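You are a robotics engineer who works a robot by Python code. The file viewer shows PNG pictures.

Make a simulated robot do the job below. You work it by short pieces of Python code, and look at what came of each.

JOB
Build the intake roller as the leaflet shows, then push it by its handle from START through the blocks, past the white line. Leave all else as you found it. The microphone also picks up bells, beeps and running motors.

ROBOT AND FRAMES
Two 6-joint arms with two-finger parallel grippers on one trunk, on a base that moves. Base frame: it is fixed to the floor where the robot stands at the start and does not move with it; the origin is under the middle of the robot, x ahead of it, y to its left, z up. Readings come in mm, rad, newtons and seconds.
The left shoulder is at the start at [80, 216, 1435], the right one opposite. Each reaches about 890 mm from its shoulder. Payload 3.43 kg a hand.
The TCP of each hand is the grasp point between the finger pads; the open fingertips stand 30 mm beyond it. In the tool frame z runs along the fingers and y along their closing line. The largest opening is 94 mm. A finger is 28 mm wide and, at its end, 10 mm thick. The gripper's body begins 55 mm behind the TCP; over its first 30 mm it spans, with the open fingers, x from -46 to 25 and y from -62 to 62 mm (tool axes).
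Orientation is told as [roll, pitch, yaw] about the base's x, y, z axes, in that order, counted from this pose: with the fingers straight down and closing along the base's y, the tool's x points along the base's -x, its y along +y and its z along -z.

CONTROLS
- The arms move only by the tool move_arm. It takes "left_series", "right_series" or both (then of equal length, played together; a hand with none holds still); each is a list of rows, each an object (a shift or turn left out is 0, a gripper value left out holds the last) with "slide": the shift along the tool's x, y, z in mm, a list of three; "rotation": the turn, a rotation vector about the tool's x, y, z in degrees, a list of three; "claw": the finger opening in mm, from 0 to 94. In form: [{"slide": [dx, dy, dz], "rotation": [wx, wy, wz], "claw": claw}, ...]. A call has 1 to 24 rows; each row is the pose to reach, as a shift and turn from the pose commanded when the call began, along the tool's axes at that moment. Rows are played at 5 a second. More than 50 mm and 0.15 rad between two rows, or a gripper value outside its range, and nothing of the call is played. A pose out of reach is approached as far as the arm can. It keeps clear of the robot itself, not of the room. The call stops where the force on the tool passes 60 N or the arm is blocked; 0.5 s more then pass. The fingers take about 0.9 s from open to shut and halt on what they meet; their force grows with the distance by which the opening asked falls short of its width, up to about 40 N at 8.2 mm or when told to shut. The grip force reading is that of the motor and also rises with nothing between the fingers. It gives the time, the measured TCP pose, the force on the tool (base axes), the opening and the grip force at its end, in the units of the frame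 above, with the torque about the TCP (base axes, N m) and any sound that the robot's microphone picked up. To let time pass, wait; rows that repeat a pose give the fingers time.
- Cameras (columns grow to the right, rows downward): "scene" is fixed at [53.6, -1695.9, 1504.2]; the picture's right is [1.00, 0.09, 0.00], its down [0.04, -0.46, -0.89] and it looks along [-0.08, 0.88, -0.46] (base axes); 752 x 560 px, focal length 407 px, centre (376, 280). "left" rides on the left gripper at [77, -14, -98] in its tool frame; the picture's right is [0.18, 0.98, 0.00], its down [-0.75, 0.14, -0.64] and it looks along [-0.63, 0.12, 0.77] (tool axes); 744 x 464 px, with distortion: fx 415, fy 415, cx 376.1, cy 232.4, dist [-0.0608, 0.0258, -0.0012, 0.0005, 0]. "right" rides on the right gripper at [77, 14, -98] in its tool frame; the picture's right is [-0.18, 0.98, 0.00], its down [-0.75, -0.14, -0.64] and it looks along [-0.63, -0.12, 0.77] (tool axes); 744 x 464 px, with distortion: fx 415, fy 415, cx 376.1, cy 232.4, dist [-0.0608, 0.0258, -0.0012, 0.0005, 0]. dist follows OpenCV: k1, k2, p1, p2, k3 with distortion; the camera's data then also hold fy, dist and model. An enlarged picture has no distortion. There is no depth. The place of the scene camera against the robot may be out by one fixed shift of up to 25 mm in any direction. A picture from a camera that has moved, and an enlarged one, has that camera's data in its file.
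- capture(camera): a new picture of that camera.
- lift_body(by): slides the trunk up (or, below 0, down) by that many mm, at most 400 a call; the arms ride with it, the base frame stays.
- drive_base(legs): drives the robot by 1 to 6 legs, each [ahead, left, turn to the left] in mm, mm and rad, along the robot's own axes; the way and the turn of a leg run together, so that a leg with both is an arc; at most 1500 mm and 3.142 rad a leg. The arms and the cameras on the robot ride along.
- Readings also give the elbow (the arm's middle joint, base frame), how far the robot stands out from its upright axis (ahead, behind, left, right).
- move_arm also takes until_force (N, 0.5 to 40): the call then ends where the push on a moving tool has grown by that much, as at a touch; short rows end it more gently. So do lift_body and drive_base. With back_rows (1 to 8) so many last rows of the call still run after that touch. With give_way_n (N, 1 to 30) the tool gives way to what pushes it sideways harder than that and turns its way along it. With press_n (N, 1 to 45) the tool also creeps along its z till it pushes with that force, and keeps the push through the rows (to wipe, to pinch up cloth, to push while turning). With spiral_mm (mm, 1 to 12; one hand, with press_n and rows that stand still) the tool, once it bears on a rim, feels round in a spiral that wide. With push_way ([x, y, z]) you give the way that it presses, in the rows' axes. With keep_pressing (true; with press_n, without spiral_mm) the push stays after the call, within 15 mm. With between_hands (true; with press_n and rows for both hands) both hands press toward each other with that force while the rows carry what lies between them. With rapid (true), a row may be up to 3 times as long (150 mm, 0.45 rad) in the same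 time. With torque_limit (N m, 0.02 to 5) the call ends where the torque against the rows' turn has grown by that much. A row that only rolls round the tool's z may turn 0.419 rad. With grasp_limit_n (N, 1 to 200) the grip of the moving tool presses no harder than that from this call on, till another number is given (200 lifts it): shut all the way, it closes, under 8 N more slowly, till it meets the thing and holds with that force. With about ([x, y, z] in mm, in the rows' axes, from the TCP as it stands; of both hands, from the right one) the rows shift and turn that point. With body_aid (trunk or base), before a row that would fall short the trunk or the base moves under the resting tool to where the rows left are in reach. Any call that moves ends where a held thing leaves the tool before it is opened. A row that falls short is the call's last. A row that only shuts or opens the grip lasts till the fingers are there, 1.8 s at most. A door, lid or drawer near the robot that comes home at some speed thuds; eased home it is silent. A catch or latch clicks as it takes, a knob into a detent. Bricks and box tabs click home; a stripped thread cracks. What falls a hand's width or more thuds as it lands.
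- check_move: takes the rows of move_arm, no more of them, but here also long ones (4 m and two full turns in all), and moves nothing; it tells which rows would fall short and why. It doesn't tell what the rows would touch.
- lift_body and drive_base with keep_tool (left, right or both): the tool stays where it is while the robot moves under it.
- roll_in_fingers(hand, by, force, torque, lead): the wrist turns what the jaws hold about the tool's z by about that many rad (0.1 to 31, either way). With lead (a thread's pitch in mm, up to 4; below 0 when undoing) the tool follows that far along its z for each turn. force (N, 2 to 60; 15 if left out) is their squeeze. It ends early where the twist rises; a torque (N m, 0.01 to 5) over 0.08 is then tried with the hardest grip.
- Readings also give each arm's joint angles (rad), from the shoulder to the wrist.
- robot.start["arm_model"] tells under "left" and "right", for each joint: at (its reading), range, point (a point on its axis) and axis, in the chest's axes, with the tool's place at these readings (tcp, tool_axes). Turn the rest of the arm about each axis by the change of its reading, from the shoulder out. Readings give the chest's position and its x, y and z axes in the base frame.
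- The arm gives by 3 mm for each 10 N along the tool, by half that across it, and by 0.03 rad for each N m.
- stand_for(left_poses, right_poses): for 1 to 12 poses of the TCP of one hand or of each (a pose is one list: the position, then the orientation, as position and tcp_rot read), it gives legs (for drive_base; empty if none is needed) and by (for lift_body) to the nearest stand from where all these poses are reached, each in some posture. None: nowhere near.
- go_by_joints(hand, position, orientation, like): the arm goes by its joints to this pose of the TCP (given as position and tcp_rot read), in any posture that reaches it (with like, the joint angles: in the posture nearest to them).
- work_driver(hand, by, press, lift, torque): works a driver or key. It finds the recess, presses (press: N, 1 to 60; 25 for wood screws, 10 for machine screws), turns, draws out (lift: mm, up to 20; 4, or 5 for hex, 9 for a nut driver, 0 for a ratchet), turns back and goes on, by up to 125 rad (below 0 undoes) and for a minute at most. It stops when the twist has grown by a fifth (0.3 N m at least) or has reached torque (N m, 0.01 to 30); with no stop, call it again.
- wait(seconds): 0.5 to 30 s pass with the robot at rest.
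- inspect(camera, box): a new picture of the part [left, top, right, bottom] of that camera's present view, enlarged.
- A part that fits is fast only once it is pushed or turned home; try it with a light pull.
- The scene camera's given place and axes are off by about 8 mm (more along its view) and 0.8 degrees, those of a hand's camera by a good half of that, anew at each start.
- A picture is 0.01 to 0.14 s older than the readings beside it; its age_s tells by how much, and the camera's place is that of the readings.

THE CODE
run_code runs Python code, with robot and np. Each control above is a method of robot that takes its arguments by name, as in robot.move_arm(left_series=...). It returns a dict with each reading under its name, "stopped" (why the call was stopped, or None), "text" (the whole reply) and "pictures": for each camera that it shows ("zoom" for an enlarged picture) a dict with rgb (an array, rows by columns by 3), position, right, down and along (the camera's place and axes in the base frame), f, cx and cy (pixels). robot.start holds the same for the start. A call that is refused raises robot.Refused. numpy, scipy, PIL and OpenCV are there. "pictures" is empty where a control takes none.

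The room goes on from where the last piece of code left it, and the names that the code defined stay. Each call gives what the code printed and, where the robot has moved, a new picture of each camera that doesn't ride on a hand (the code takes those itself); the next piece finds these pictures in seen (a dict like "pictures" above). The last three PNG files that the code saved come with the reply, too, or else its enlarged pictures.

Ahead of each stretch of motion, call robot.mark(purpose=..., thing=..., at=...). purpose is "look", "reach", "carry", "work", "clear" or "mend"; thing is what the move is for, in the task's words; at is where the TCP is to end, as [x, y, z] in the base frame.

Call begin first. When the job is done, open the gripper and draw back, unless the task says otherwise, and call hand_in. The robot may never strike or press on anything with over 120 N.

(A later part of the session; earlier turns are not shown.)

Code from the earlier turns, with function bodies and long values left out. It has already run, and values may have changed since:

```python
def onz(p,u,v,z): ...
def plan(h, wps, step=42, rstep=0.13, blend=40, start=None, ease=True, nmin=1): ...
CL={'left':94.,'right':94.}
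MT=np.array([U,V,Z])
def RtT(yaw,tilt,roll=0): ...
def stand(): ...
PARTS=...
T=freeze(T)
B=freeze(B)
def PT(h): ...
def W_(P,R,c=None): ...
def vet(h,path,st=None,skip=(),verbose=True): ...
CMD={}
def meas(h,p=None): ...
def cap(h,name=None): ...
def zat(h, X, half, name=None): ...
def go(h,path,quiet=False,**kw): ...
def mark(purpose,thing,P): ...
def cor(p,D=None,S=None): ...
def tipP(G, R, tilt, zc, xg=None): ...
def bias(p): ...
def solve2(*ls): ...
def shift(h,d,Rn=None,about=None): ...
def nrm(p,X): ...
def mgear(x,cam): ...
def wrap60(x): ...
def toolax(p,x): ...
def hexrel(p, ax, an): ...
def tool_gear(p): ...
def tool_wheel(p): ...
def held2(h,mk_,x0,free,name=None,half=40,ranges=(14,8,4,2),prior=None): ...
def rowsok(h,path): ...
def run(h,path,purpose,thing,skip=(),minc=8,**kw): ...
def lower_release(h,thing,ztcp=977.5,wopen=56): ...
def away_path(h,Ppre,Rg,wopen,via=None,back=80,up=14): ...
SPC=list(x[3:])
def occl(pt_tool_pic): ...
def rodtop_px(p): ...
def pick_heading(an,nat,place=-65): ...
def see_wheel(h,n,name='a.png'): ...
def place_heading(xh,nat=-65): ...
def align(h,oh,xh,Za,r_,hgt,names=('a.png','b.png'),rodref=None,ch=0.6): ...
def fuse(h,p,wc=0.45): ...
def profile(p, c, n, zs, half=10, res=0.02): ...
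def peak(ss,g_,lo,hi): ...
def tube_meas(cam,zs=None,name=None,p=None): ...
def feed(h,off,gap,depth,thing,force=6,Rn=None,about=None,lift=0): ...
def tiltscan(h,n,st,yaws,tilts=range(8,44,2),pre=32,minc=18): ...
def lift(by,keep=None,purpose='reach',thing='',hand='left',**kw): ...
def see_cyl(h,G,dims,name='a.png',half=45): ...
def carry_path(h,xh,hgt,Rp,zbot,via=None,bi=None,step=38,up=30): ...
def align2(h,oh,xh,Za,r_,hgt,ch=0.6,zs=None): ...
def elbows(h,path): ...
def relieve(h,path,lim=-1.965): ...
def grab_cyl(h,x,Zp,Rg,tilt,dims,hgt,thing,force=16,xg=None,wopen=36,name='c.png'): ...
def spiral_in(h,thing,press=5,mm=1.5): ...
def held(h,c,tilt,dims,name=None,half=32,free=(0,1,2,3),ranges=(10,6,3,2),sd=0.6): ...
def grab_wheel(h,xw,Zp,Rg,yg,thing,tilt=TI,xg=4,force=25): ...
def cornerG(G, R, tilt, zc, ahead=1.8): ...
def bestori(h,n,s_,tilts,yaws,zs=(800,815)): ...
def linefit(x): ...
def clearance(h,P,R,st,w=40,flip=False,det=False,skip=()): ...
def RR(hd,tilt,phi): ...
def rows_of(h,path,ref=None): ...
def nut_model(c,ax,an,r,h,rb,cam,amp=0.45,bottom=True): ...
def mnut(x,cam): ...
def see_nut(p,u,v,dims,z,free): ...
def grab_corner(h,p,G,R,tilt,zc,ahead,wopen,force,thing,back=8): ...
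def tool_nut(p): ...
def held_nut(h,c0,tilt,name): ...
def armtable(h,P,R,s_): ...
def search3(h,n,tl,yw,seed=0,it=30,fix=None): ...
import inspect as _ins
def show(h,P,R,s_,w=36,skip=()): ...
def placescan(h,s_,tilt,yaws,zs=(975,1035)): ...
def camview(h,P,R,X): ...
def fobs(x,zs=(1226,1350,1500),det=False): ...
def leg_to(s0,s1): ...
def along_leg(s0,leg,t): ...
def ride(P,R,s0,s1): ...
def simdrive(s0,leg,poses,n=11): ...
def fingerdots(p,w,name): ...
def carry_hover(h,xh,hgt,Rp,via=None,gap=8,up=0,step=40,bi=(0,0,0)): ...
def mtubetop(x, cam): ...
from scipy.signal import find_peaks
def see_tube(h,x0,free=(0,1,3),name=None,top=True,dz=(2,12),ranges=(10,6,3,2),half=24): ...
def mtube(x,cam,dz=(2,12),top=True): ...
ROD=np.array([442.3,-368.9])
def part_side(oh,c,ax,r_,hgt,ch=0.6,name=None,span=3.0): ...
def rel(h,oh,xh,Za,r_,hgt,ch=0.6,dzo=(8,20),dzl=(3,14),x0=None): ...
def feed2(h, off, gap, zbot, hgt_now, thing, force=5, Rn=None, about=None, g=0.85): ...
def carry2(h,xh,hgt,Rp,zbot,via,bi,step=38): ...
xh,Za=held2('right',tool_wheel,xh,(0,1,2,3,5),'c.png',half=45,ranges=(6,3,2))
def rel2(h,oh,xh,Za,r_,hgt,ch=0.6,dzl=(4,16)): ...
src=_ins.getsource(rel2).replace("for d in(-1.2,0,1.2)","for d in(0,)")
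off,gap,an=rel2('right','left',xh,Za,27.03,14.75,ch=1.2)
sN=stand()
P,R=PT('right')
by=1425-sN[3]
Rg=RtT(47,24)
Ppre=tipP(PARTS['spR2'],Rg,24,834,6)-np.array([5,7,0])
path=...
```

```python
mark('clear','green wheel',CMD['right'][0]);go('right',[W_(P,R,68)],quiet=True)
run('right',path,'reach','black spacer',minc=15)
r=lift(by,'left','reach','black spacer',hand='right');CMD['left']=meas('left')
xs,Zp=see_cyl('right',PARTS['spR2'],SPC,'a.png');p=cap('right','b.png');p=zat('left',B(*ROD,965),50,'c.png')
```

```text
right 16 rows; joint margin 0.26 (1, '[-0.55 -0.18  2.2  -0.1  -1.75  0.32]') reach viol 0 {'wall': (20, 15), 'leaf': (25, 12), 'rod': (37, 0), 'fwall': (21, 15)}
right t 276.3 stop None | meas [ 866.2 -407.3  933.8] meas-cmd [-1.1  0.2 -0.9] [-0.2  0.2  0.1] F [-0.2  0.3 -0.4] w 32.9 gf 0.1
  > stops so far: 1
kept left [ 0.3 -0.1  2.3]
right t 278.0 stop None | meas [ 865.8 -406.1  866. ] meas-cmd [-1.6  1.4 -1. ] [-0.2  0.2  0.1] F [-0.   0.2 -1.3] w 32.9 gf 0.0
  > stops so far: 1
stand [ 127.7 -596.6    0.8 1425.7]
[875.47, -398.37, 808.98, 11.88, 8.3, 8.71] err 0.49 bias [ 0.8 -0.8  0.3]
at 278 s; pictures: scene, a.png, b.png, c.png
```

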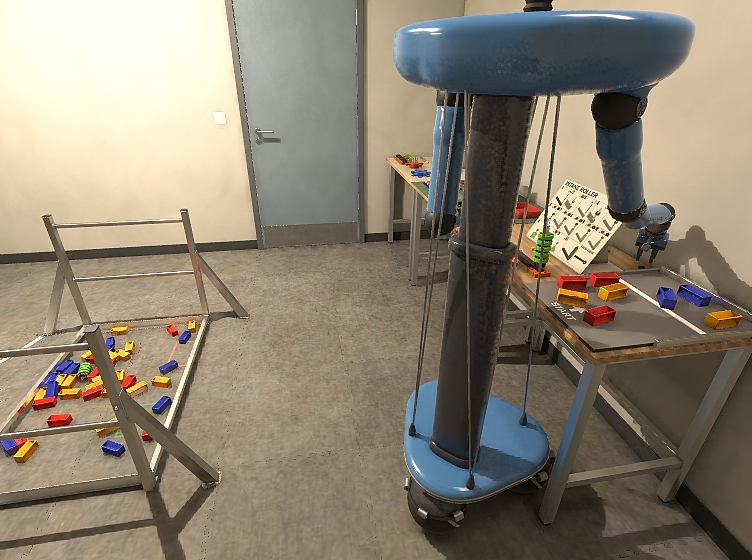

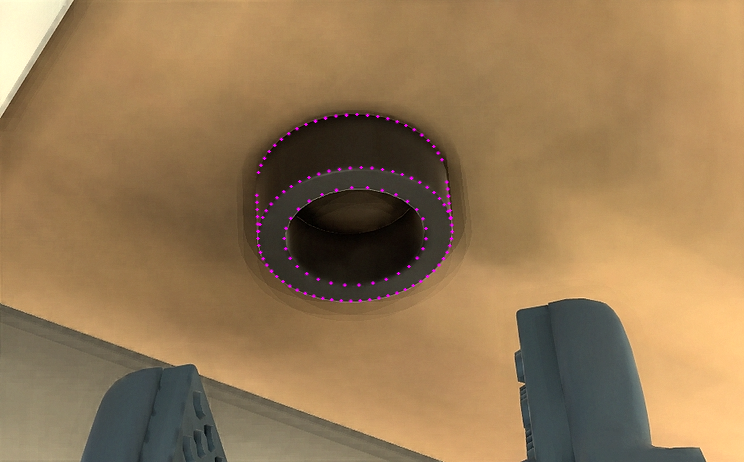

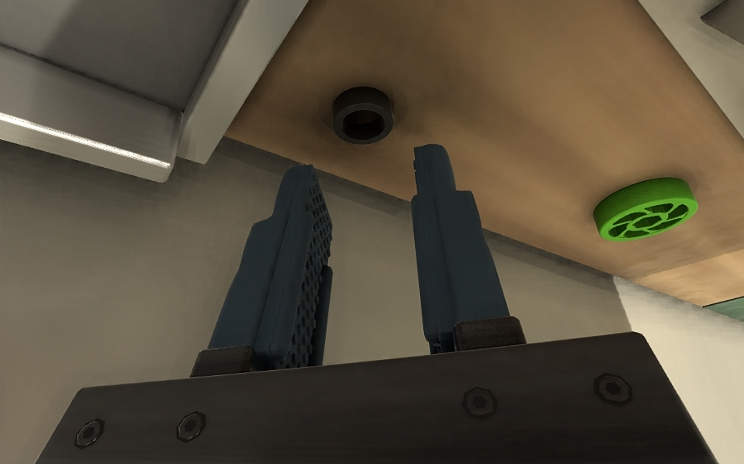

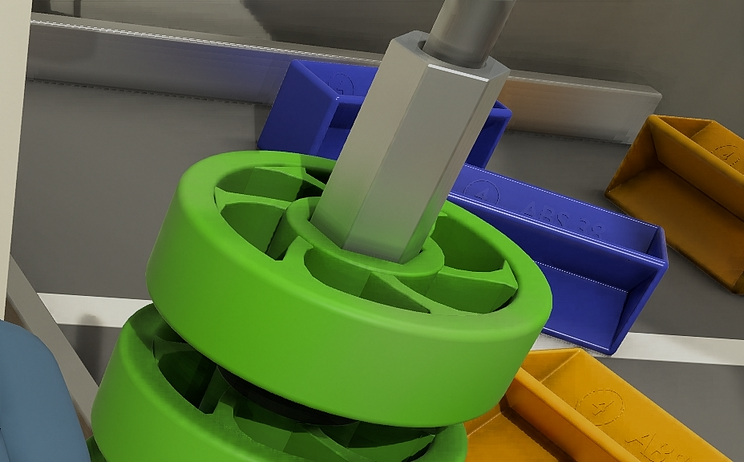

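```python
p=cap('right');q=cor(p)
print([np.round(T(onz(q,u,v,z))) for u,v,z in[(205,163,820),(177,156,820),(222,135,800),(280,35,800)]])
xs2=xs.copy();xs2[2]+=0.6
show('right',tipP(xs[:2],Rg,24,801,6),Rg,stand(),32)
v_rail=T(onz(q,222,135,800))[1]
if v_rail<-431:
    xh,Za=grab_cyl('right',xs2,Zp,Rg,24,SPC,8.3,'black spacer',force=16,xg=6,wopen=33,name='a.png')
```

```text
[array([ 915., -445.,  820.]), array([ 916., -455.,  820.]), array([ 920., -439.,  800.]), array([ 863., -440.,  800.])]
[0.31, 0.64, 0.61, 0.19, -0.86, -0.46] mar 0.57 viol 0 {'wall': 15, 'rail': 13, 'table': 33, 'fwall': 19}
right t 280.2 stop None | meas [ 870.4 -402.5  834.1] meas-cmd [-2.4  0.5 -0.6] [-0.2  0.1  0.1] F [ 0.2 -0.2  1.9] w 23.4 gf 15.8
  > stops so far: 1
in tool [5.31, 0.27, 24.65] lean [23.8, 0.0] err 0.49
at 280 s; pictures: scene, a.png
```

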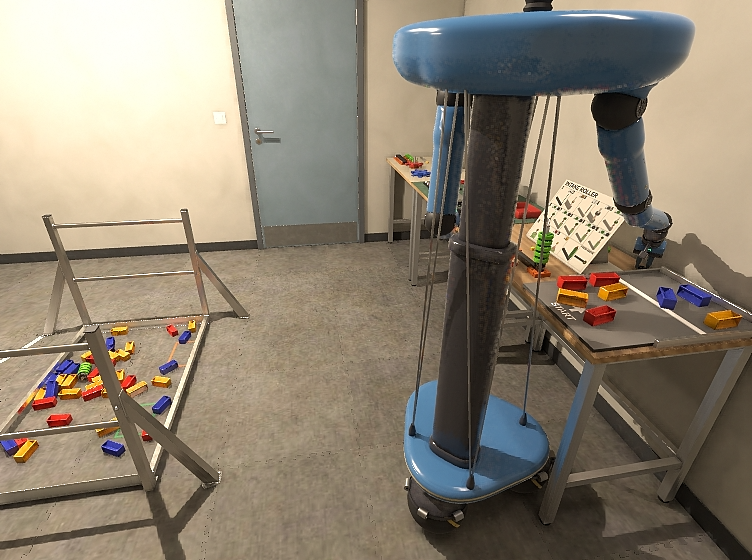

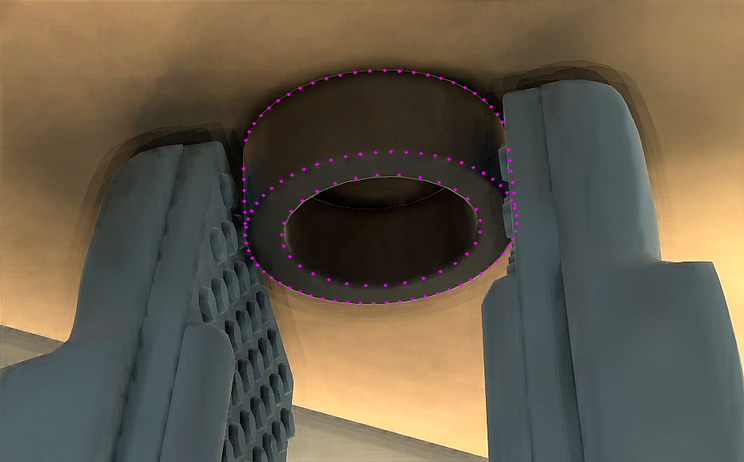

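```python
P,R=PT('right');Rp=RtT(57,24)
path=carry2('right',xh,8.3,Rp,995.0,[P+[-4,-5,50],(810,-490,935),(620,-510,1030)],(-1.2,-1.4,0),step=40)
vet('right',[(a_,b_,24) for a_,b_,c_ in path[:-5]])
run('right',path,'carry','black spacer',skip=('rod',),minc=12)
xh,Za=held('right',xh[:3],24,SPC,'c.png',free=(0,1,2,3,4),sd=1.0)
off,gap,ans=rel('right','left',xh,Za,SPC[0],SPC[1],dzo=(8,18))
```

```text
right 16 rows; joint margin 0.07 (15, '[-0.53 -0.1   2.44 -0.13 -1.94  0.23]') reach viol 0 {'wall': (16, 0), 'leaf': (42, 0), 'rail': (34, 0), 'fwall': (21, 0)}
right 21 rows; joint margin 0.07 (15, '[-0.53 -0.1   2.44 -0.13 -1.94  0.23]') reach viol 0 {'wall': (16, 0), 'leaf': (42, 0), 'rail': (35, 0), 'fwall': (32, 0)}
right t 284.8 stop None | meas [ 437.8 -372.6 1026.2] meas-cmd [-0.7  2.1 -1.8] [ 0.2 -0.1 -0. ] F [-0.2  0.1  0.3] w 23.1 gf 15.0
  > stops so far: 1
in tool [5.57, 0.38, 23.98] lean [24.5, -0.7] err 0.55
right tube lateral 1.5 angle 34.4 dz 0.0 err 0.06
left tube lateral -0.04 angle 35.3 dz 1.05 err 0.21
offset [0.54, 0.24] gap 2.5 | pose-based [-2.02, -0.36] 5.5 side fit [2.03, -2.0] axis lean [0.8, -0.1]
at 285 s; pictures: scene, c.png, a.png, b.png
```

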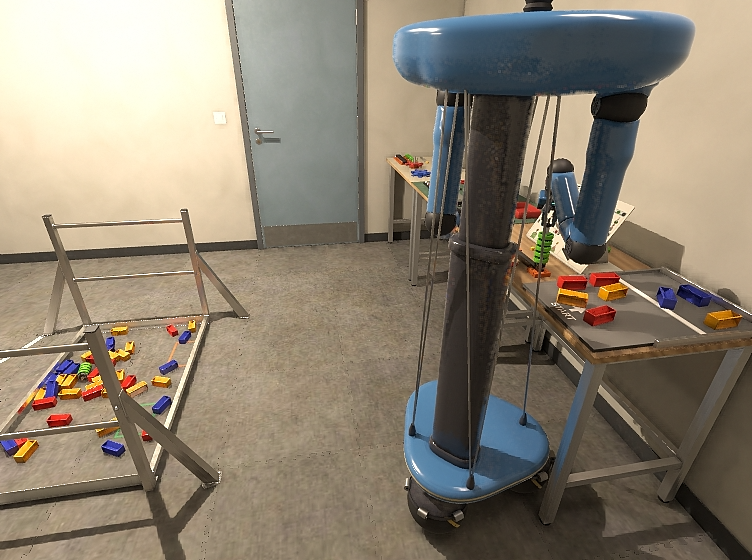

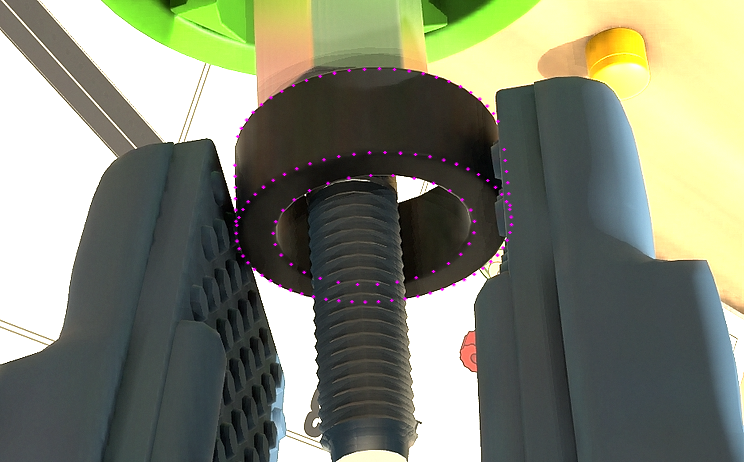

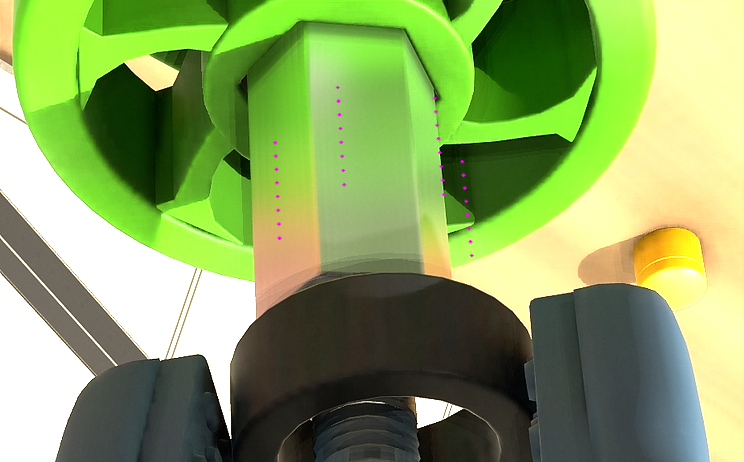

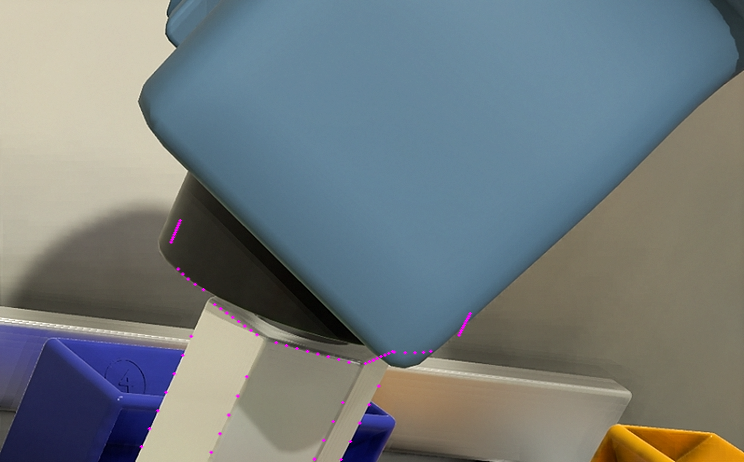

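```python
def pks(p,c,n,zs,half=14,hgt=30):
    ss,g_,col=profile(p,B(c[0],c[1],0),B(*n,0),zs,half=half)
    return [(float(round(ss[i],2)),round(g_[i])) for i in find_peaks(g_,height=hgt,distance=15)[0]]
ct=T(Za['P']+Za['R']@xh[:3]);print(ct)
p1=zat('right',B(*ROD,985),26);n1=nrm(p1,ROD);print('right tube',pks(p1,ROD,n1,np.linspace(974,985,20)),'part lateral',n1@(ct[:2]-ROD))
p2=zat('left',B(*ROD,990),24,'a.png');n2=nrm(p2,ROD);print('left tube',pks(p2,ROD,n2,np.linspace(978,987,20)));print('left part',pks(p2,ROD,n2,np.linspace(994,998,12),half=16))
print(n1,n2)
```

```text
[ 440.3 -369.3 1002.9]
right tube [(-9.3, 61), (-8.54, 197), (-3.12, 60), (5.24, 63), (7.34, 348)] part lateral 1.2561927165986926
left tube [(-10.3, 296), (-10.0, 148), (-7.72, 932), (-5.96, 120), (2.2, 91), (7.74, 512)]
left part [(12.3, 32), (12.72, 45), (13.42, 303)]
[-0.7  0.7] [0.6 0.8]
at 285 s; pictures: a.png
```

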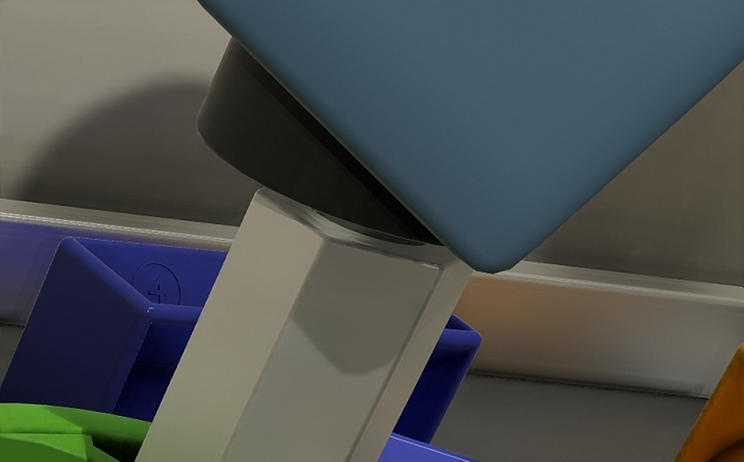

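```python
off=solve2((n1,1.86),(n2,1.46));print(off)
Pn,Rn=shift('right',[-off[0]*.85,-off[1]*.85,0])
go('right',plan('right',[W_(Pn,Rn)],step=3,ease=False))
def rel3():
    global xh,Za
    xh,Za=held('right',xh[:3],24,SPC,'c.png',free=(0,1,2,3,4),sd=1.0);ct=T(Za['P']+Za['R']@xh[:3])
    p1=zat('right',B(*ROD,985),26,'b.png');n1=nrm(p1,ROD);ss,g_,_=profile(p1,B(*ROD,0),B(*n1,0),np.linspace(974,985,20),half=14);c1=(peak(ss,g_,-10.5,-6)[0]+peak(ss,g_,6,10.5)[0])/2;w1=peak(ss,g_,6,10.5)[0]-peak(ss,g_,-10.5,-6)[0]
    p2=zat('left',B(*ROD,990),24,'a.png');n2=nrm(p2,ROD);ss,g_,_=profile(p2,B(*ROD,0),B(*n2,0),np.linspace(978,987,20),half=14);c2=(peak(ss,g_,-9.5,-6.5)[0]+peak(ss,g_,6,9.5)[0])/2
    ss,g_,_=profile(p2,B(*ROD,0),B(*n2,0),np.linspace(994,998,12),half=16);e=peak(ss,g_,9,15.5)[0]
    o=solve2((n1,n1@(ct[:2]-ROD)-c1),(n2,e-11.95-c2));print('tube',c1,w1,c2,'edge',e,'off',np.round(o,2).tolist());return o
off=rel3()
```

```text
[-0.5  2.3]
right t 285.3 stop None | meas [ 438.2 -375.5 1027.4] meas-cmd [-0.7  1.2 -0.6] [ 0.3 -0.1 -0. ] F [ 0.1 -0.4  0.2] w 23.1 gf 14.8
  > stops so far: 1
in tool [5.73, 0.44, 23.64] lean [24.1, -1.0] err 0.6
tube 0.11999999999969901 15.839999999999662 -0.020000000000298 edge 11.739999999999409 off [0.42, -0.58]
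at 285 s; pictures: scene, c.png, b.png, a.png
```

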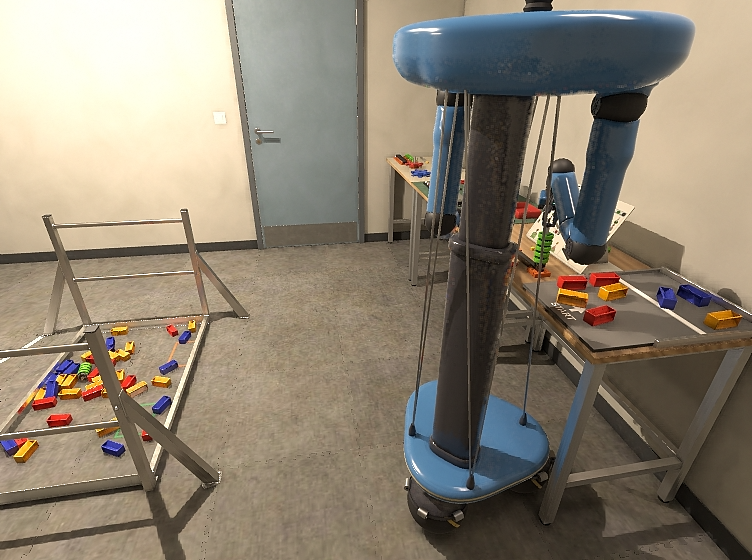

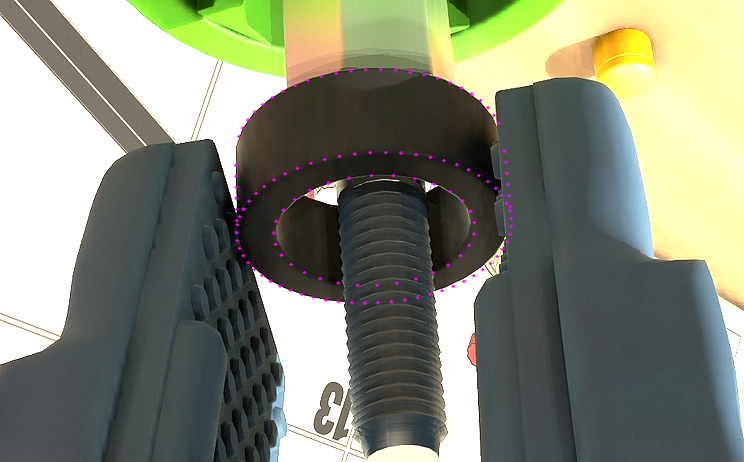

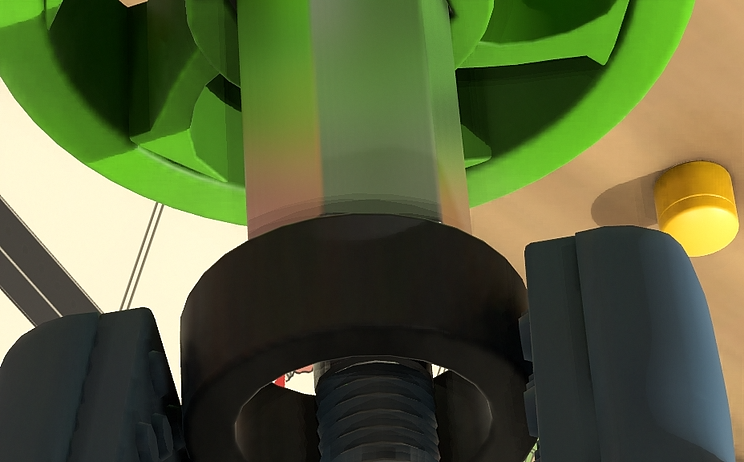

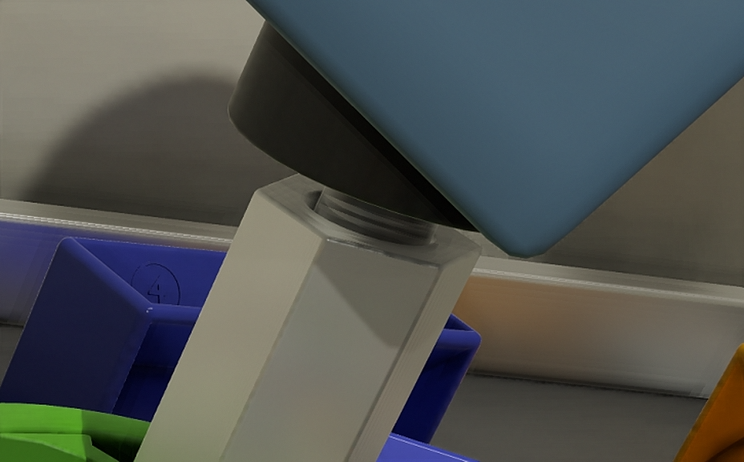

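```python
r=feed2('right',off,3.5,965.3,0,'black spacer',g=.7)
p=zat('left',B(*ROD,975),45,'a.png')
sN=stand();STACK=972
PARTS['wF']=(846.8,-207.5,66)
for z in (1245,1265,1285,1300):
    s_=(sN[0],sN[1],sN[2],z);out=[]
    for t in (-53,-56,-59,-62):
        best=[]
        for y in range(-110,-70,3):
            R=RtT(y,t);os_=[clearance('right',cornerG(PARTS['wF'],R,t,zz,4)-np.r_[0,dv,0],R,s_,66,det=True) for zz,dv in((801,0),(822,12))]
            if max(o[2] for o in os_)>0 or min(o[0][3] for o in os_)<.36: continue
            ds={k:min(o[3][k] for o in os_) for k in os_[0][3]};ds['table']+=8;k=min(ds,key=ds.get);best.append((round(ds[k]),k,y,round(float(os_[0][0][3]),2)))
        print(z,t,sorted(best)[::-1][:3],placescan('right',s_,t,range(-170,-40,5),zs=(972,1033)))
```

```text
right t 287.9 stop None | meas [ 437.7 -374.7  999.8] meas-cmd [-0.9  1.6 -1. ] [ 0.2 -0.1 -0.1] F [ 0.5 -0.3 -0.1] w 23.1 gf 15.1
  > stops so far: 1
1245 -53 [(14, 'leaf', -86, 0.47), (14, 'leaf', -89, 0.6), (12, 'leaf', -92, 0.7)] None
1245 -56 [(20, 'leaf', -89, 0.59), (19, 'leaf', -92, 0.69), (18, 'wall', -86, 0.44)] None
1245 -59 [(23, 'wall', -89, 0.57), (20, 'prop', -92, 0.68), (17, 'wall', -86, 0.4)] None
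1245 -62 [(22, 'table', -89, 0.54), (19, 'prop', -92, 0.66), (15, 'prop', -95, 0.75)] (-160, -160)
1265 -53 [(9, 'leaf', -89, 0.43), (9, 'leaf', -92, 0.57), (8, 'leaf', -95, 0.67)] None
1265 -56 [(16, 'leaf', -89, 0.4), (16, 'leaf', -92, 0.56), (15, 'leaf', -95, 0.66)] None
1265 -59 [(20, 'prop', -92, 0.53), (16, 'prop', -95, 0.65), (13, 'prop', -98, 0.73)] None
1265 -62 [(19, 'prop', -92, 0.49), (15, 'prop', -95, 0.62), (11, 'prop', -98, 0.71)] (-160, -155)
1285 -53 [(4, 'leaf', -95, 0.52), (1, 'leaf', -98, 0.62), (-2, 'leaf', -101, 0.7)] None
1285 -56 [(11, 'leaf', -95, 0.5), (8, 'leaf', -98, 0.62), (5, 'leaf', -101, 0.7)] (-155, -155)
1285 -59 [(16, 'prop', -95, 0.47), (13, 'prop', -98, 0.6), (9, 'prop', -101, 0.69)] (-160, -60)
1285 -62 [(15, 'prop', -95, 0.42), (11, 'prop', -98, 0.57), (6, 'prop', -101, 0.66)] (-165, -55)
1300 -53 [(-2, 'leaf', -98, 0.49), (-4, 'leaf', -101, 0.6), (-7, 'leaf', -104, 0.67)] None
1300 -56 [(5, 'leaf', -98, 0.48), (2, 'leaf', -101, 0.59), (0, 'leaf', -104, 0.67)] (-155, -60)
1300 -59 [(11, 'leaf', -98, 0.44), (9, 'prop', -101, 0.57), (4, 'prop', -104, 0.66)] (-160, -55)
1300 -62 [(11, 'prop', -98, 0.38), (6, 'prop', -101, 0.54), (1, 'prop', -104, 0.63)] (-165, -50)
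at 288 s; pictures: scene, a.png
```

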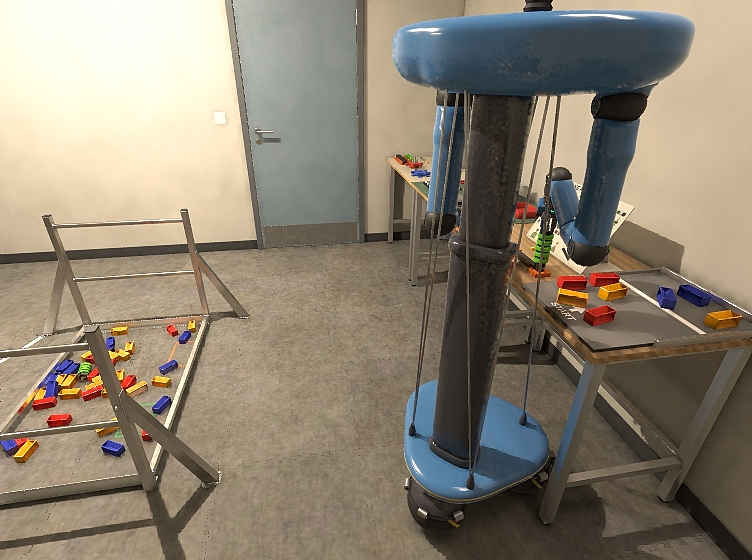

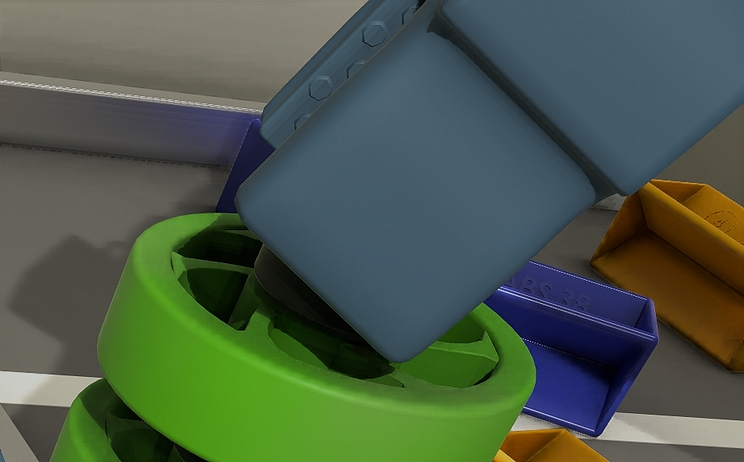

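```python
print(np.abs(RR(90,58,180)-RtT(-90,-58)).max())
sN=stand();by=1255-sN[3];sL=sN+[0,0,0,by]
Rg=RtT(-90.5,-58);Pg=cornerG(PARTS['wF'],Rg,-58,801,4);print(Pg)
show('right',Pg,Rg,sL,66)
for d in [(0,-25,22),(0,-60,30),(0,-120,35),(-5,-200,40),(-20,-260,50),(-40,-300,55)]:
    print(d,end=' ');show('right',Pg+d,Rg,sL,66)
```

```text
1.5029032007363476e-16
[ 846.7 -221.7  828.5]
[0.23, 0.82, 0.56, 1.03, -1.01, 1.7] mar 0.53 viol 0 {'wall': 26, 'leaf': 22, 'prop': 22, 'table': 20, 'fwall': 37}
(0, -25, 22) [0.26, 0.71, 0.83, 0.96, -1.13, 1.83] mar 0.79 viol 0 {'wall': 26, 'leaf': 40, 'prop': 28, 'fwall': 37}
(0, -60, 30) [0.32, 0.64, 0.98, 0.95, -1.22, 1.87] mar 0.78 viol 0 {'wall': 26, 'prop': 31, 'fwall': 37}
(0, -120, 35) [0.42, 0.56, 1.14, 0.95, -1.35, 1.88] mar 0.66 viol 0 {'wall': 26, 'rail': 40, 'fwall': 37}
(-5, -200, 40) [0.56, 0.47, 1.3, 0.98, -1.51, 1.85] mar 0.5 viol 0 {'wall': 31, 'rail': 36, 'blocks': 35}
(-20, -260, 50) [0.67, 0.41, 1.44, 1.01, -1.64, 1.85] mar 0.37 viol 0 {}
(-40, -300, 55) [0.75, 0.35, 1.54, 1.03, -1.73, 1.85] mar 0.28 viol 0 {'blocks': 25}
at 288 s; pictures: none, as the robot has not moved
```

```python
P,R=PT('right');Pm_=np.array([835,-440,872.])
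CL['right']=40
for sg in (1,-1):
    path=plan('right',[W_(P+[-4,-6,62],RR(57,29,0),40),W_((560,-440,1075),RR(62,40,sg*45),50),W_((700,-490,1060),RR(72,52,sg*115),60),W_(Pm_-[0,0,by],RR(86,58,sg*179.9),66)],blend=55)
    print(sg,len(path))
    for i in range(0,len(path),2):
        Pp,Rr,c=path[i];print(i,np.round(T(Pp)),end=' ');show('right',T(Pp),MT@Rr,sN,10*np.ceil(c/10))
CL['right']=0
for f in (0,.33,.66,1): show('right',Pm_-[0,0,by*f],RR(86,58,180),sN+[0,0,0,by*(1-f)],66)
```

```text
1 25
0 [ 437. -378. 1023.] [-0.59, -0.2, 2.35, -0.15, -1.73, 0.3] mar 0.21 viol 0 {'rod': 32}
2 [ 457. -393. 1065.] [-0.5, -0.21, 2.49, -0.11, -1.75, 0.33] mar 0.08 viol 0 {}
4 [ 501. -413. 1069.] [-0.26, -0.25, 2.51, 0.03, -1.65, 0.4] mar 0.06 viol 0 {}
6 [ 544. -433. 1073.] [-0.03, -0.26, 2.5, 0.18, -1.59, 0.47] mar 0.07 viol 0 {}
8 [ 581. -447. 1073.] [0.16, -0.23, 2.45, 0.34, -1.58, 0.57] mar 0.12 viol 0 {}
10 [ 613. -459. 1069.] [0.32, -0.18, 2.37, 0.49, -1.59, 0.7] mar 0.19 viol 0 {}
12 [ 645. -470. 1066.] [0.44, -0.12, 2.28, 0.61, -1.59, 0.84] mar 0.28 viol 0 {}
14 [ 677. -482. 1062.] [0.53, -0.07, 2.19, 0.71, -1.57, 1.01] mar 0.38 viol 0 {}
16 [ 710. -485. 1059.] [0.58, 0.0, 2.07, 0.78, -1.56, 1.19] mar 0.45 viol 0 {}
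18 [ 744. -474. 1054.] [0.59, 0.12, 1.92, 0.82, -1.57, 1.41] mar 0.43 viol 0 {}
20 [ 778. -461. 1050.] [0.59, 0.23, 1.74, 0.87, -1.56, 1.61] mar 0.44 viol 0 {}
22 [ 812. -449. 1046.] [0.59, 0.34, 1.55, 0.93, -1.53, 1.8] mar 0.47 viol 0 {'leaf': 35}
24 [ 835. -440. 1043.] [0.59, 0.41, 1.41, 0.97, -1.51, 1.91] mar 0.5 viol 0 {'wall': 40}
-1 30
0 [ 437. -378. 1024.] [-0.59, -0.2, 2.35, -0.15, -1.73, 0.3] mar 0.21 viol 0 {'rod': 32}
2 [ 454. -391. 1065.] [-0.53, -0.21, 2.48, -0.16, -1.76, 0.1] mar 0.08 viol 0 {}
4 [ 491. -408. 1068.] [-0.35, -0.25, 2.51, -0.06, -1.66, -0.29] mar 0.06 viol 0 {}
6 [ 527. -425. 1072.] [-0.14, -0.27, 2.51, 0.08, -1.59, -0.7] mar 0.05 viol 0 {}
8 [ 562. -440. 1074.] [0.06, -0.26, 2.49, 0.24, -1.56, -1.11] mar 0.08 viol 0 {}
10 [ 590. -451. 1072.] [0.19, -0.24, 2.44, 0.34, -1.52, -1.47] mar 0.12 viol 0 {}
12 [ 616. -460. 1069.] [0.3, -0.22, 2.39, 0.45, -1.49, -1.83] mar 0.18 viol 0 {}
14 [ 643. -469. 1066.] [0.41, -0.17, 2.31, 0.57, -1.49, -2.18] mar 0.25 viol 0 {}
16 [ 669. -479. 1063.] [0.5, -0.11, 2.23, 0.67, -1.51, -2.51] mar 0.34 viol 0 {}
18 [ 696. -487. 1060.] [0.57, -0.04, 2.13, 0.76, -1.54, -2.83] mar 0.17 viol 0 {}
20 [ 722. -482. 1057.] [0.59, 0.03, 2.02, 0.81, -1.53, -3.13] mar -0.13 viol 0 {}
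22 [ 749. -472. 1054.] [0.6, 0.11, 1.89, 0.86, -1.51, 2.87] mar 0.13 viol 0 {}
24 [ 776. -462. 1050.] [0.6, 0.2, 1.76, 0.91, -1.5, 2.57] mar 0.43 viol 0 {'leaf': 32}
26 [ 803. -452. 1047.] [0.59, 0.29, 1.61, 0.94, -1.5, 2.27] mar 0.5 viol 0 {'leaf': 27}
28 [ 830. -442. 1043.] [0.59, 0.39, 1.44, 0.97, -1.51, 1.97] mar 0.5 viol 0 {'leaf': 37}
[0.59, 0.41, 1.41, 0.97, -1.51, 1.91] mar 0.5 viol 0 {'wall': 40, 'blocks': 33}
[0.59, 0.41, 1.41, 0.97, -1.51, 1.91] mar 0.5 viol 0 {'wall': 40}
[0.59, 0.41, 1.41, 0.97, -1.51, 1.91] mar 0.5 viol 0 {'wall': 40}
[0.59, 0.41, 1.41, 0.97, -1.51, 1.91] mar 0.5 viol 0 {'wall': 40}
at 288 s; pictures: none, as the robot has not moved
```

```python
CL['right']=40
path=plan('right',[W_(P+[-2,-3,62],RR(57,29,0),40),W_((560,-425,1070),RR(62,40,45),50),W_((700,-485,1058),RR(72,52,115),60),W_(Pm_-[0,0,by],RR(86,58,179.9),66)],blend=55,rstep=0.138)
print(len(path));CL['right']=0
mark('clear','black spacer',CMD['right'][0]);go('right',[W_(P,R,40)],quiet=True)
run('right',path,'reach','green wheel',minc=15)
r=lift(by,'left','reach','green wheel',hand='right');CMD['left']=meas('left')
p=cap('right','a.png');p=zat('left',B(*ROD,975),45,'b.png')
```

```text
24
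right 24 rows; joint margin 0.08 (4, '[-0.27 -0.23  2.48  0.03 -1.64  0.42]') reach viol 0 {'wall': (40, 23), 'leaf': (34, 21), 'rod': (32, 0)}
right t 293.9 stop None | meas [ 834.4 -438.4 1041.4] meas-cmd [-0.6  1.6 -1.3] [-0.1  0.  -0. ] F [0.7 0.3 0.2] w 65.2 gf 0.0
  > stops so far: 1
kept left [-0.5  0.6 -0.3]
right t 296.9 stop None | meas [ 835.  -437.4  871.7] meas-cmd [-0.   2.6 -0.3] [-0.1 -0.1 -0. ] F [ 0.8 -0.5 -0.6] w 65.2 gf 0.0
  > stops so far: 1
stand [ 128.  -596.6    0.8 1255.2]
at 297 s; pictures: scene, a.png, b.png
```

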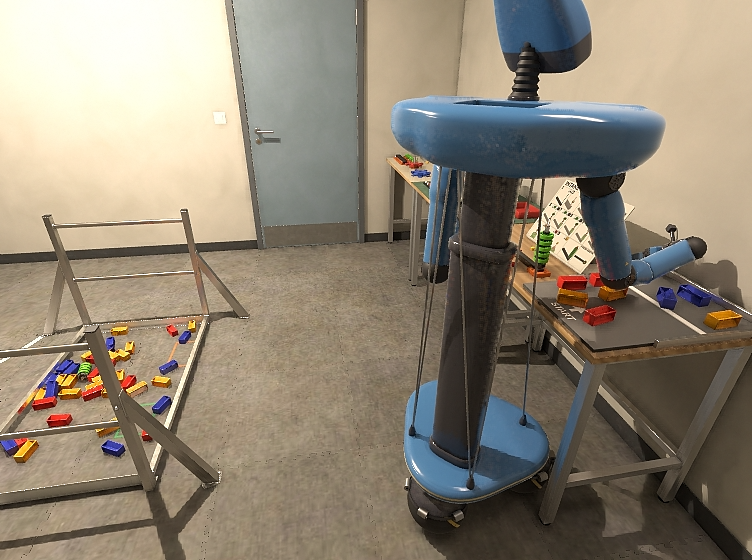

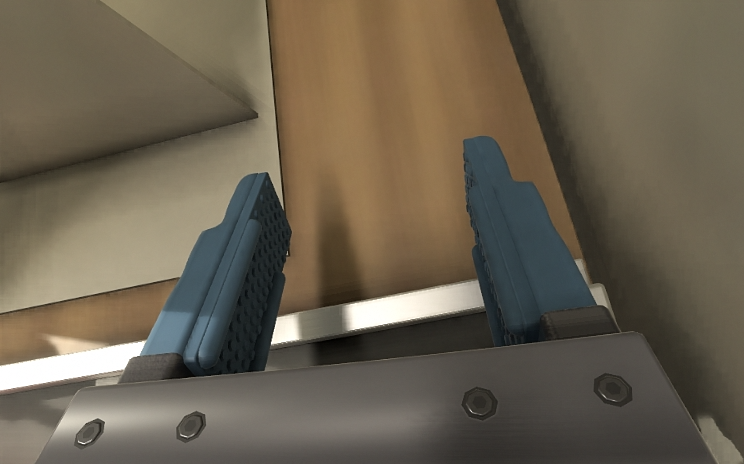

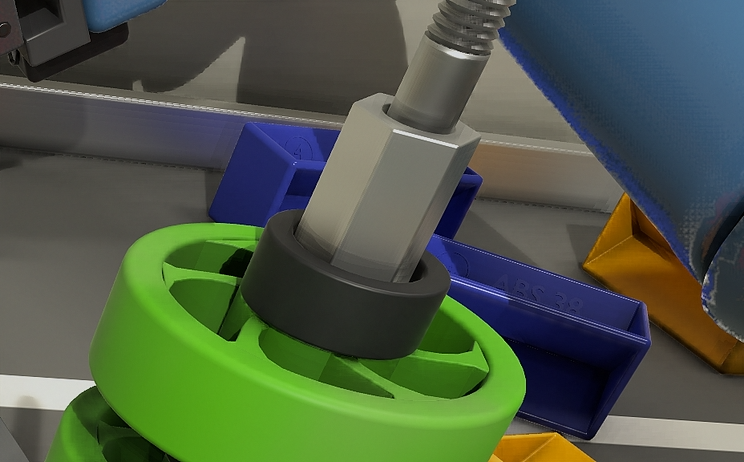

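```python
path=plan('right',[W_(Pg+[0,-130,36],Rg,66),W_(Pg+[0,-36,24],Rg,66)],blend=40,step=36)
run('right',path,'reach','green wheel',minc=15)
xw,Zp=see_wheel('right','wF','a.png');p=cap('right','b.png');print(bias(Zp))
```

```text
right 7 rows; joint margin 0.53 (0, '[ 0.56  0.43  1.37  0.97 -1.48  1.91]') reach viol 0 {'wall': (26, 6), 'prop': (28, 6), 'rail': (37, 2), 'blocks': (31, 0), 'table': (44, 6), 'fwall': (35, 3)}
right t 298.8 stop None | meas [ 847.4 -255.2  851.6] meas-cmd [ 0.7  2.5 -1. ] [-0.  0. -0.] F [ 0.7 -0.2  0.2] w 65.2 gf 0.1
  > stops so far: 1
[846.49, -208.53, 815.86, 0.93, 27.03, 21.89, 11.38, 7.4, 15.24] hex 53.3 err 0.33
[-0.5 -1.5  0.5]
at 299 s; pictures: scene, a.png, b.png
```

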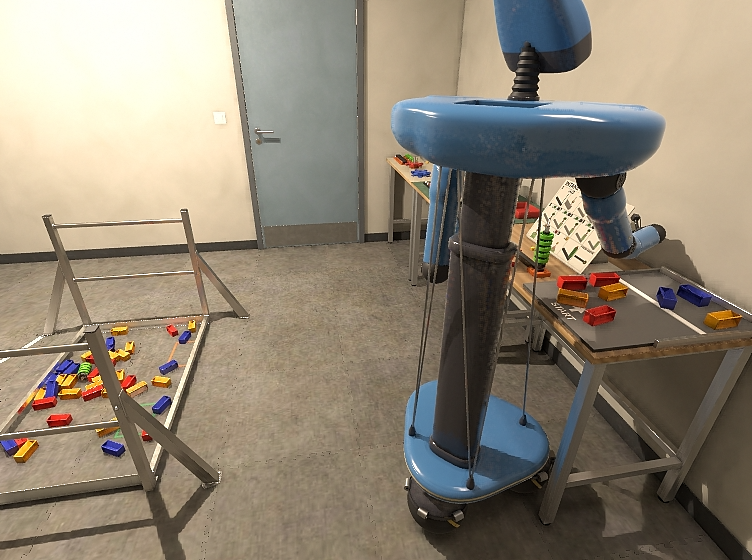

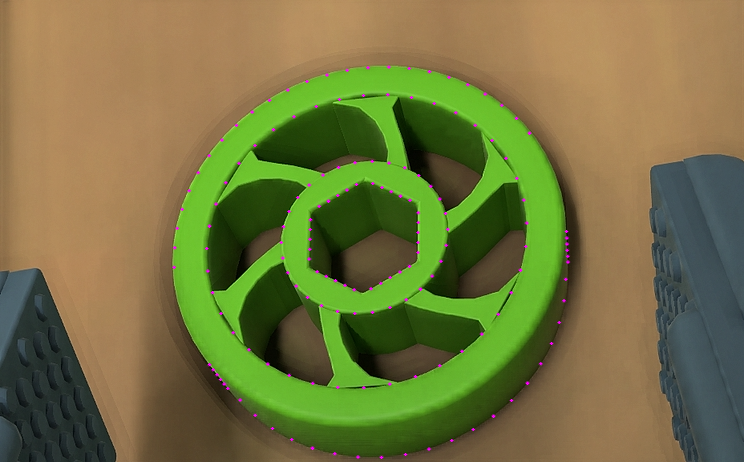

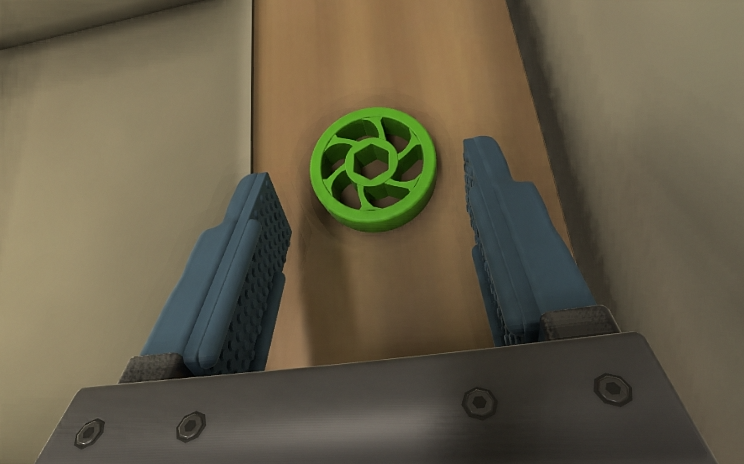

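```python
Pg=grab_corner('right',Zp,xw[:2],Rg,-58,xw[2]-14.75+0.6,3.5,66,22,'green wheel',back=30)
c0=Rg.T@(xw[:3]-(Pg-bias(Zp)));c0[1]=0.1;print(c0)
xh,Za=held2('right',tool_wheel,np.r_[c0,np.radians(-58),0,xw[3]-np.radians(-90.5+90)],(0,1,2,3,5),'a.png',half=45)
print(place_heading(xh,-110))
```

```text
right 7 rows; joint margin 0.58 (5, '[ 0.23  0.79  0.61  1.02 -1.03  1.72]') reach viol 0 {'wall': (26, 0), 'leaf': (25, 6), 'prop': (21, 4), 'table': (21, 4), 'fwall': (35, 0)}
right t 301.6 stop None | meas [ 844.6 -223.9  828.7] meas-cmd [-1.2  0.8 -1.1] [ 0.  -0.  -0.1] F [ 0.3 -0.1  0.9] w 52.8 gf 19.8
  > stops so far: 1
[-3.6  0.1 19.5]
in tool [-3.0, 0.15, 20.04] lean [-58.3, 0.0] hexrel 53.6 [] err 0.46
-106.64673119469789
at 302 s; pictures: scene, a.png
```

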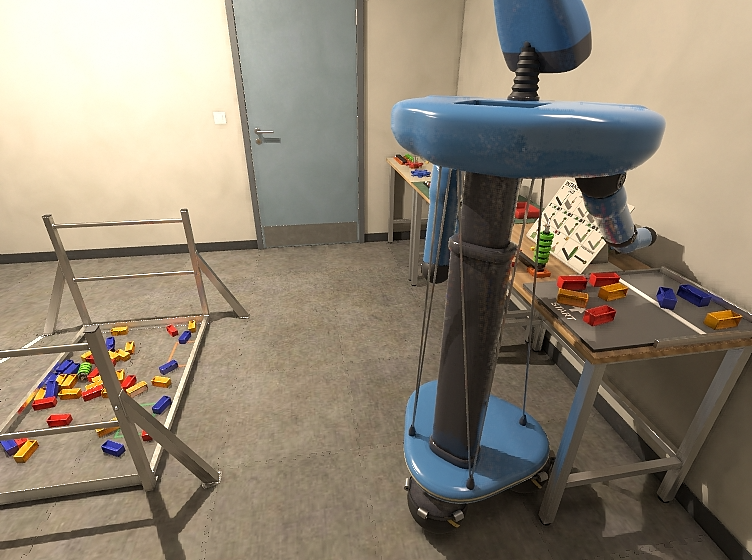

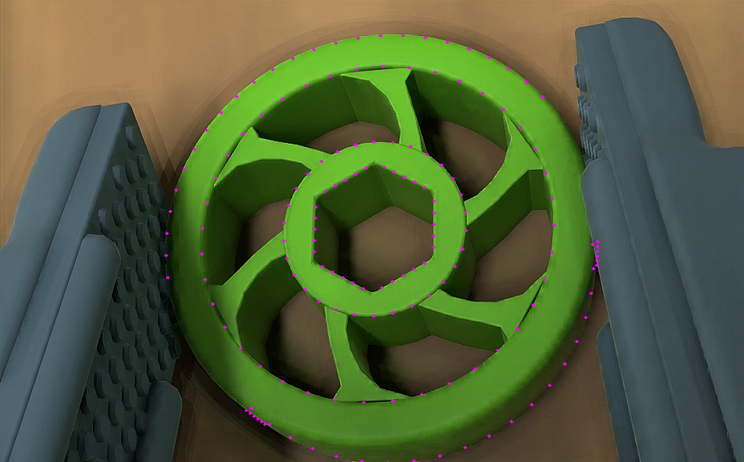

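```python
P,R=PT('right')
path=plan('right',[W_(P+[0,-30,24],R),W_(P+[0,-130,38],R),W_((832,-455,872),RR(86,58,180))],blend=40,step=38)
CL['right']=0;vet('right',[(a_,b_,54) for a_,b_,c_ in path])
run('right',path,'carry','green wheel',minc=15)
by=1500-stand()[3]
r=lift(by,'left','carry','green wheel',hand='right');CMD['left']=meas('left')
xh,Za=held2('right',tool_wheel,xh,(0,1,2,3,5),'a.png',half=45,ranges=(8,4,2))
p=cap('left','b.png')
```

```text
right 8 rows; joint margin 0.47 (7, '[ 0.62  0.4   1.43  0.98 -1.53  1.9 ]') reach viol 0 {'wall': (26, 0), 'leaf': (36, 0), 'prop': (25, 0), 'rail': (40, 4), 'blocks': (32, 5), 'table': (33, 0), 'fwall': (41, 2)}
right 8 rows; joint margin 0.47 (7, '[ 0.62  0.4   1.43  0.98 -1.53  1.9 ]') reach viol 0 {'wall': (26, 0), 'leaf': (36, 0), 'prop': (25, 0), 'rail': (40, 4), 'blocks': (32, 5), 'table': (33, 0)}
right t 303.7 stop None | meas [ 832.1 -454.6  872.2] meas-cmd [0.1 0.4 0.2] [-0.1 -0.2  0.3] F [-1.  -0.3 -0.7] w 52.8 gf 19.2
  > stops so far: 1
kept left [-0.1 -0.1 -1.9]
right t 307.8 stop None | meas [ 832.5 -453.4 1114.7] meas-cmd [ 0.5  1.6 -2. ] [-0.1 -0.2  0.2] F [-0.4 -0.5 -0.5] w 52.8 gf 20.0
  > stops so far: 1
stand [ 128.  -596.1    0.8 1499.4]
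in tool [-3.17, 0.06, 20.35] lean [-57.6, 0.0] hexrel 53.7 [] err 0.39
at 308 s; pictures: scene, a.png, b.png
```

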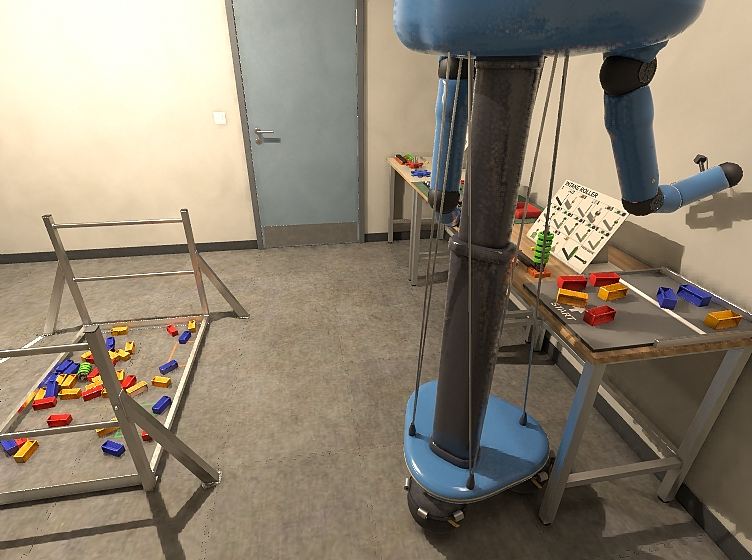

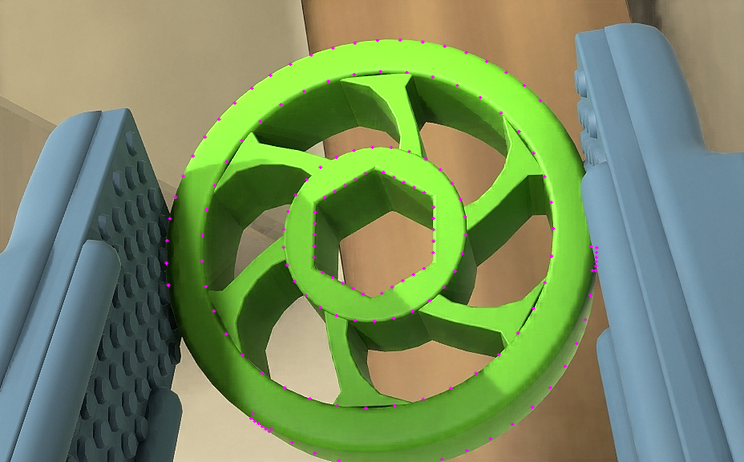

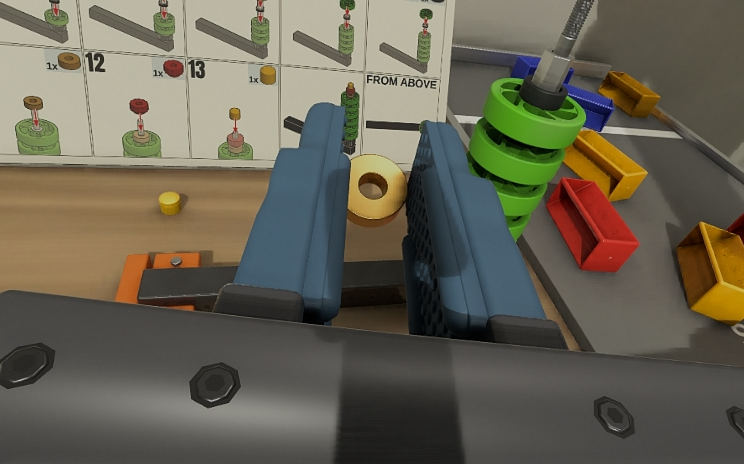

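```python
Rp=RtT(place_heading(xh,-110),-58);print(place_heading(xh,-110))
path=carry2('right',xh,14.75,Rp,994.5,[(720,-490,1108),(580,-460,1085)],(0.2,-1.2,0.3),step=40)
vet('right',[(a_,b_,54) for a_,b_,c_ in path[:-4]])
run('right',path,'carry','green wheel',skip=('rod',),minc=12)
xh,Za=held2('right',tool_wheel,xh,(0,1,2,3,5),'c.png',half=45,ranges=(6,3,2))
off,gap,an=rel2('right','left',xh,Za,27.03,14.75,ch=1.2,dzl=(3,12))
Rm=MT@Za['R'];print('wheel hex now',(np.degrees(np.arctan2(Rm[1,1],Rm[0,1]))+np.degrees(xh[5]))%60)
```

```text
-106.67909029482998
right 12 rows; joint margin -0.04 (11, '[-0.46 -0.57  2.25  0.08 -0.67  3.04]') reach viol 0 {}
right 16 rows; joint margin -0.04 (11, '[-0.46 -0.57  2.25  0.08 -0.67  3.04]') reach viol 0 {'stack': (42, 15)}
right t 311.9 stop None | meas [ 437.7 -383.6 1024.3] meas-cmd [-0.3  1.4  1.3] [-0.   0.2  0.3] F [-0.2  0.1 -0.8] w 52.8 gf 19.2
  > stops so far: 1
in tool [-3.21, 0.05, 20.44] lean [-57.8, 0.0] hexrel 53.6 [] err 0.64
rod tip [442.01, -368.57, 3.01] tube lateral 0.03 angle 35.2 err 0.14
offset [0.5, -0.67] gap 4.4 | own [0.51, -0.86] side fit [0.1, -2.01] axis lean [0.1, -0.2]
wheel hex now 37.056076386544916
at 312 s; pictures: scene, c.png, a.png, b.png
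```

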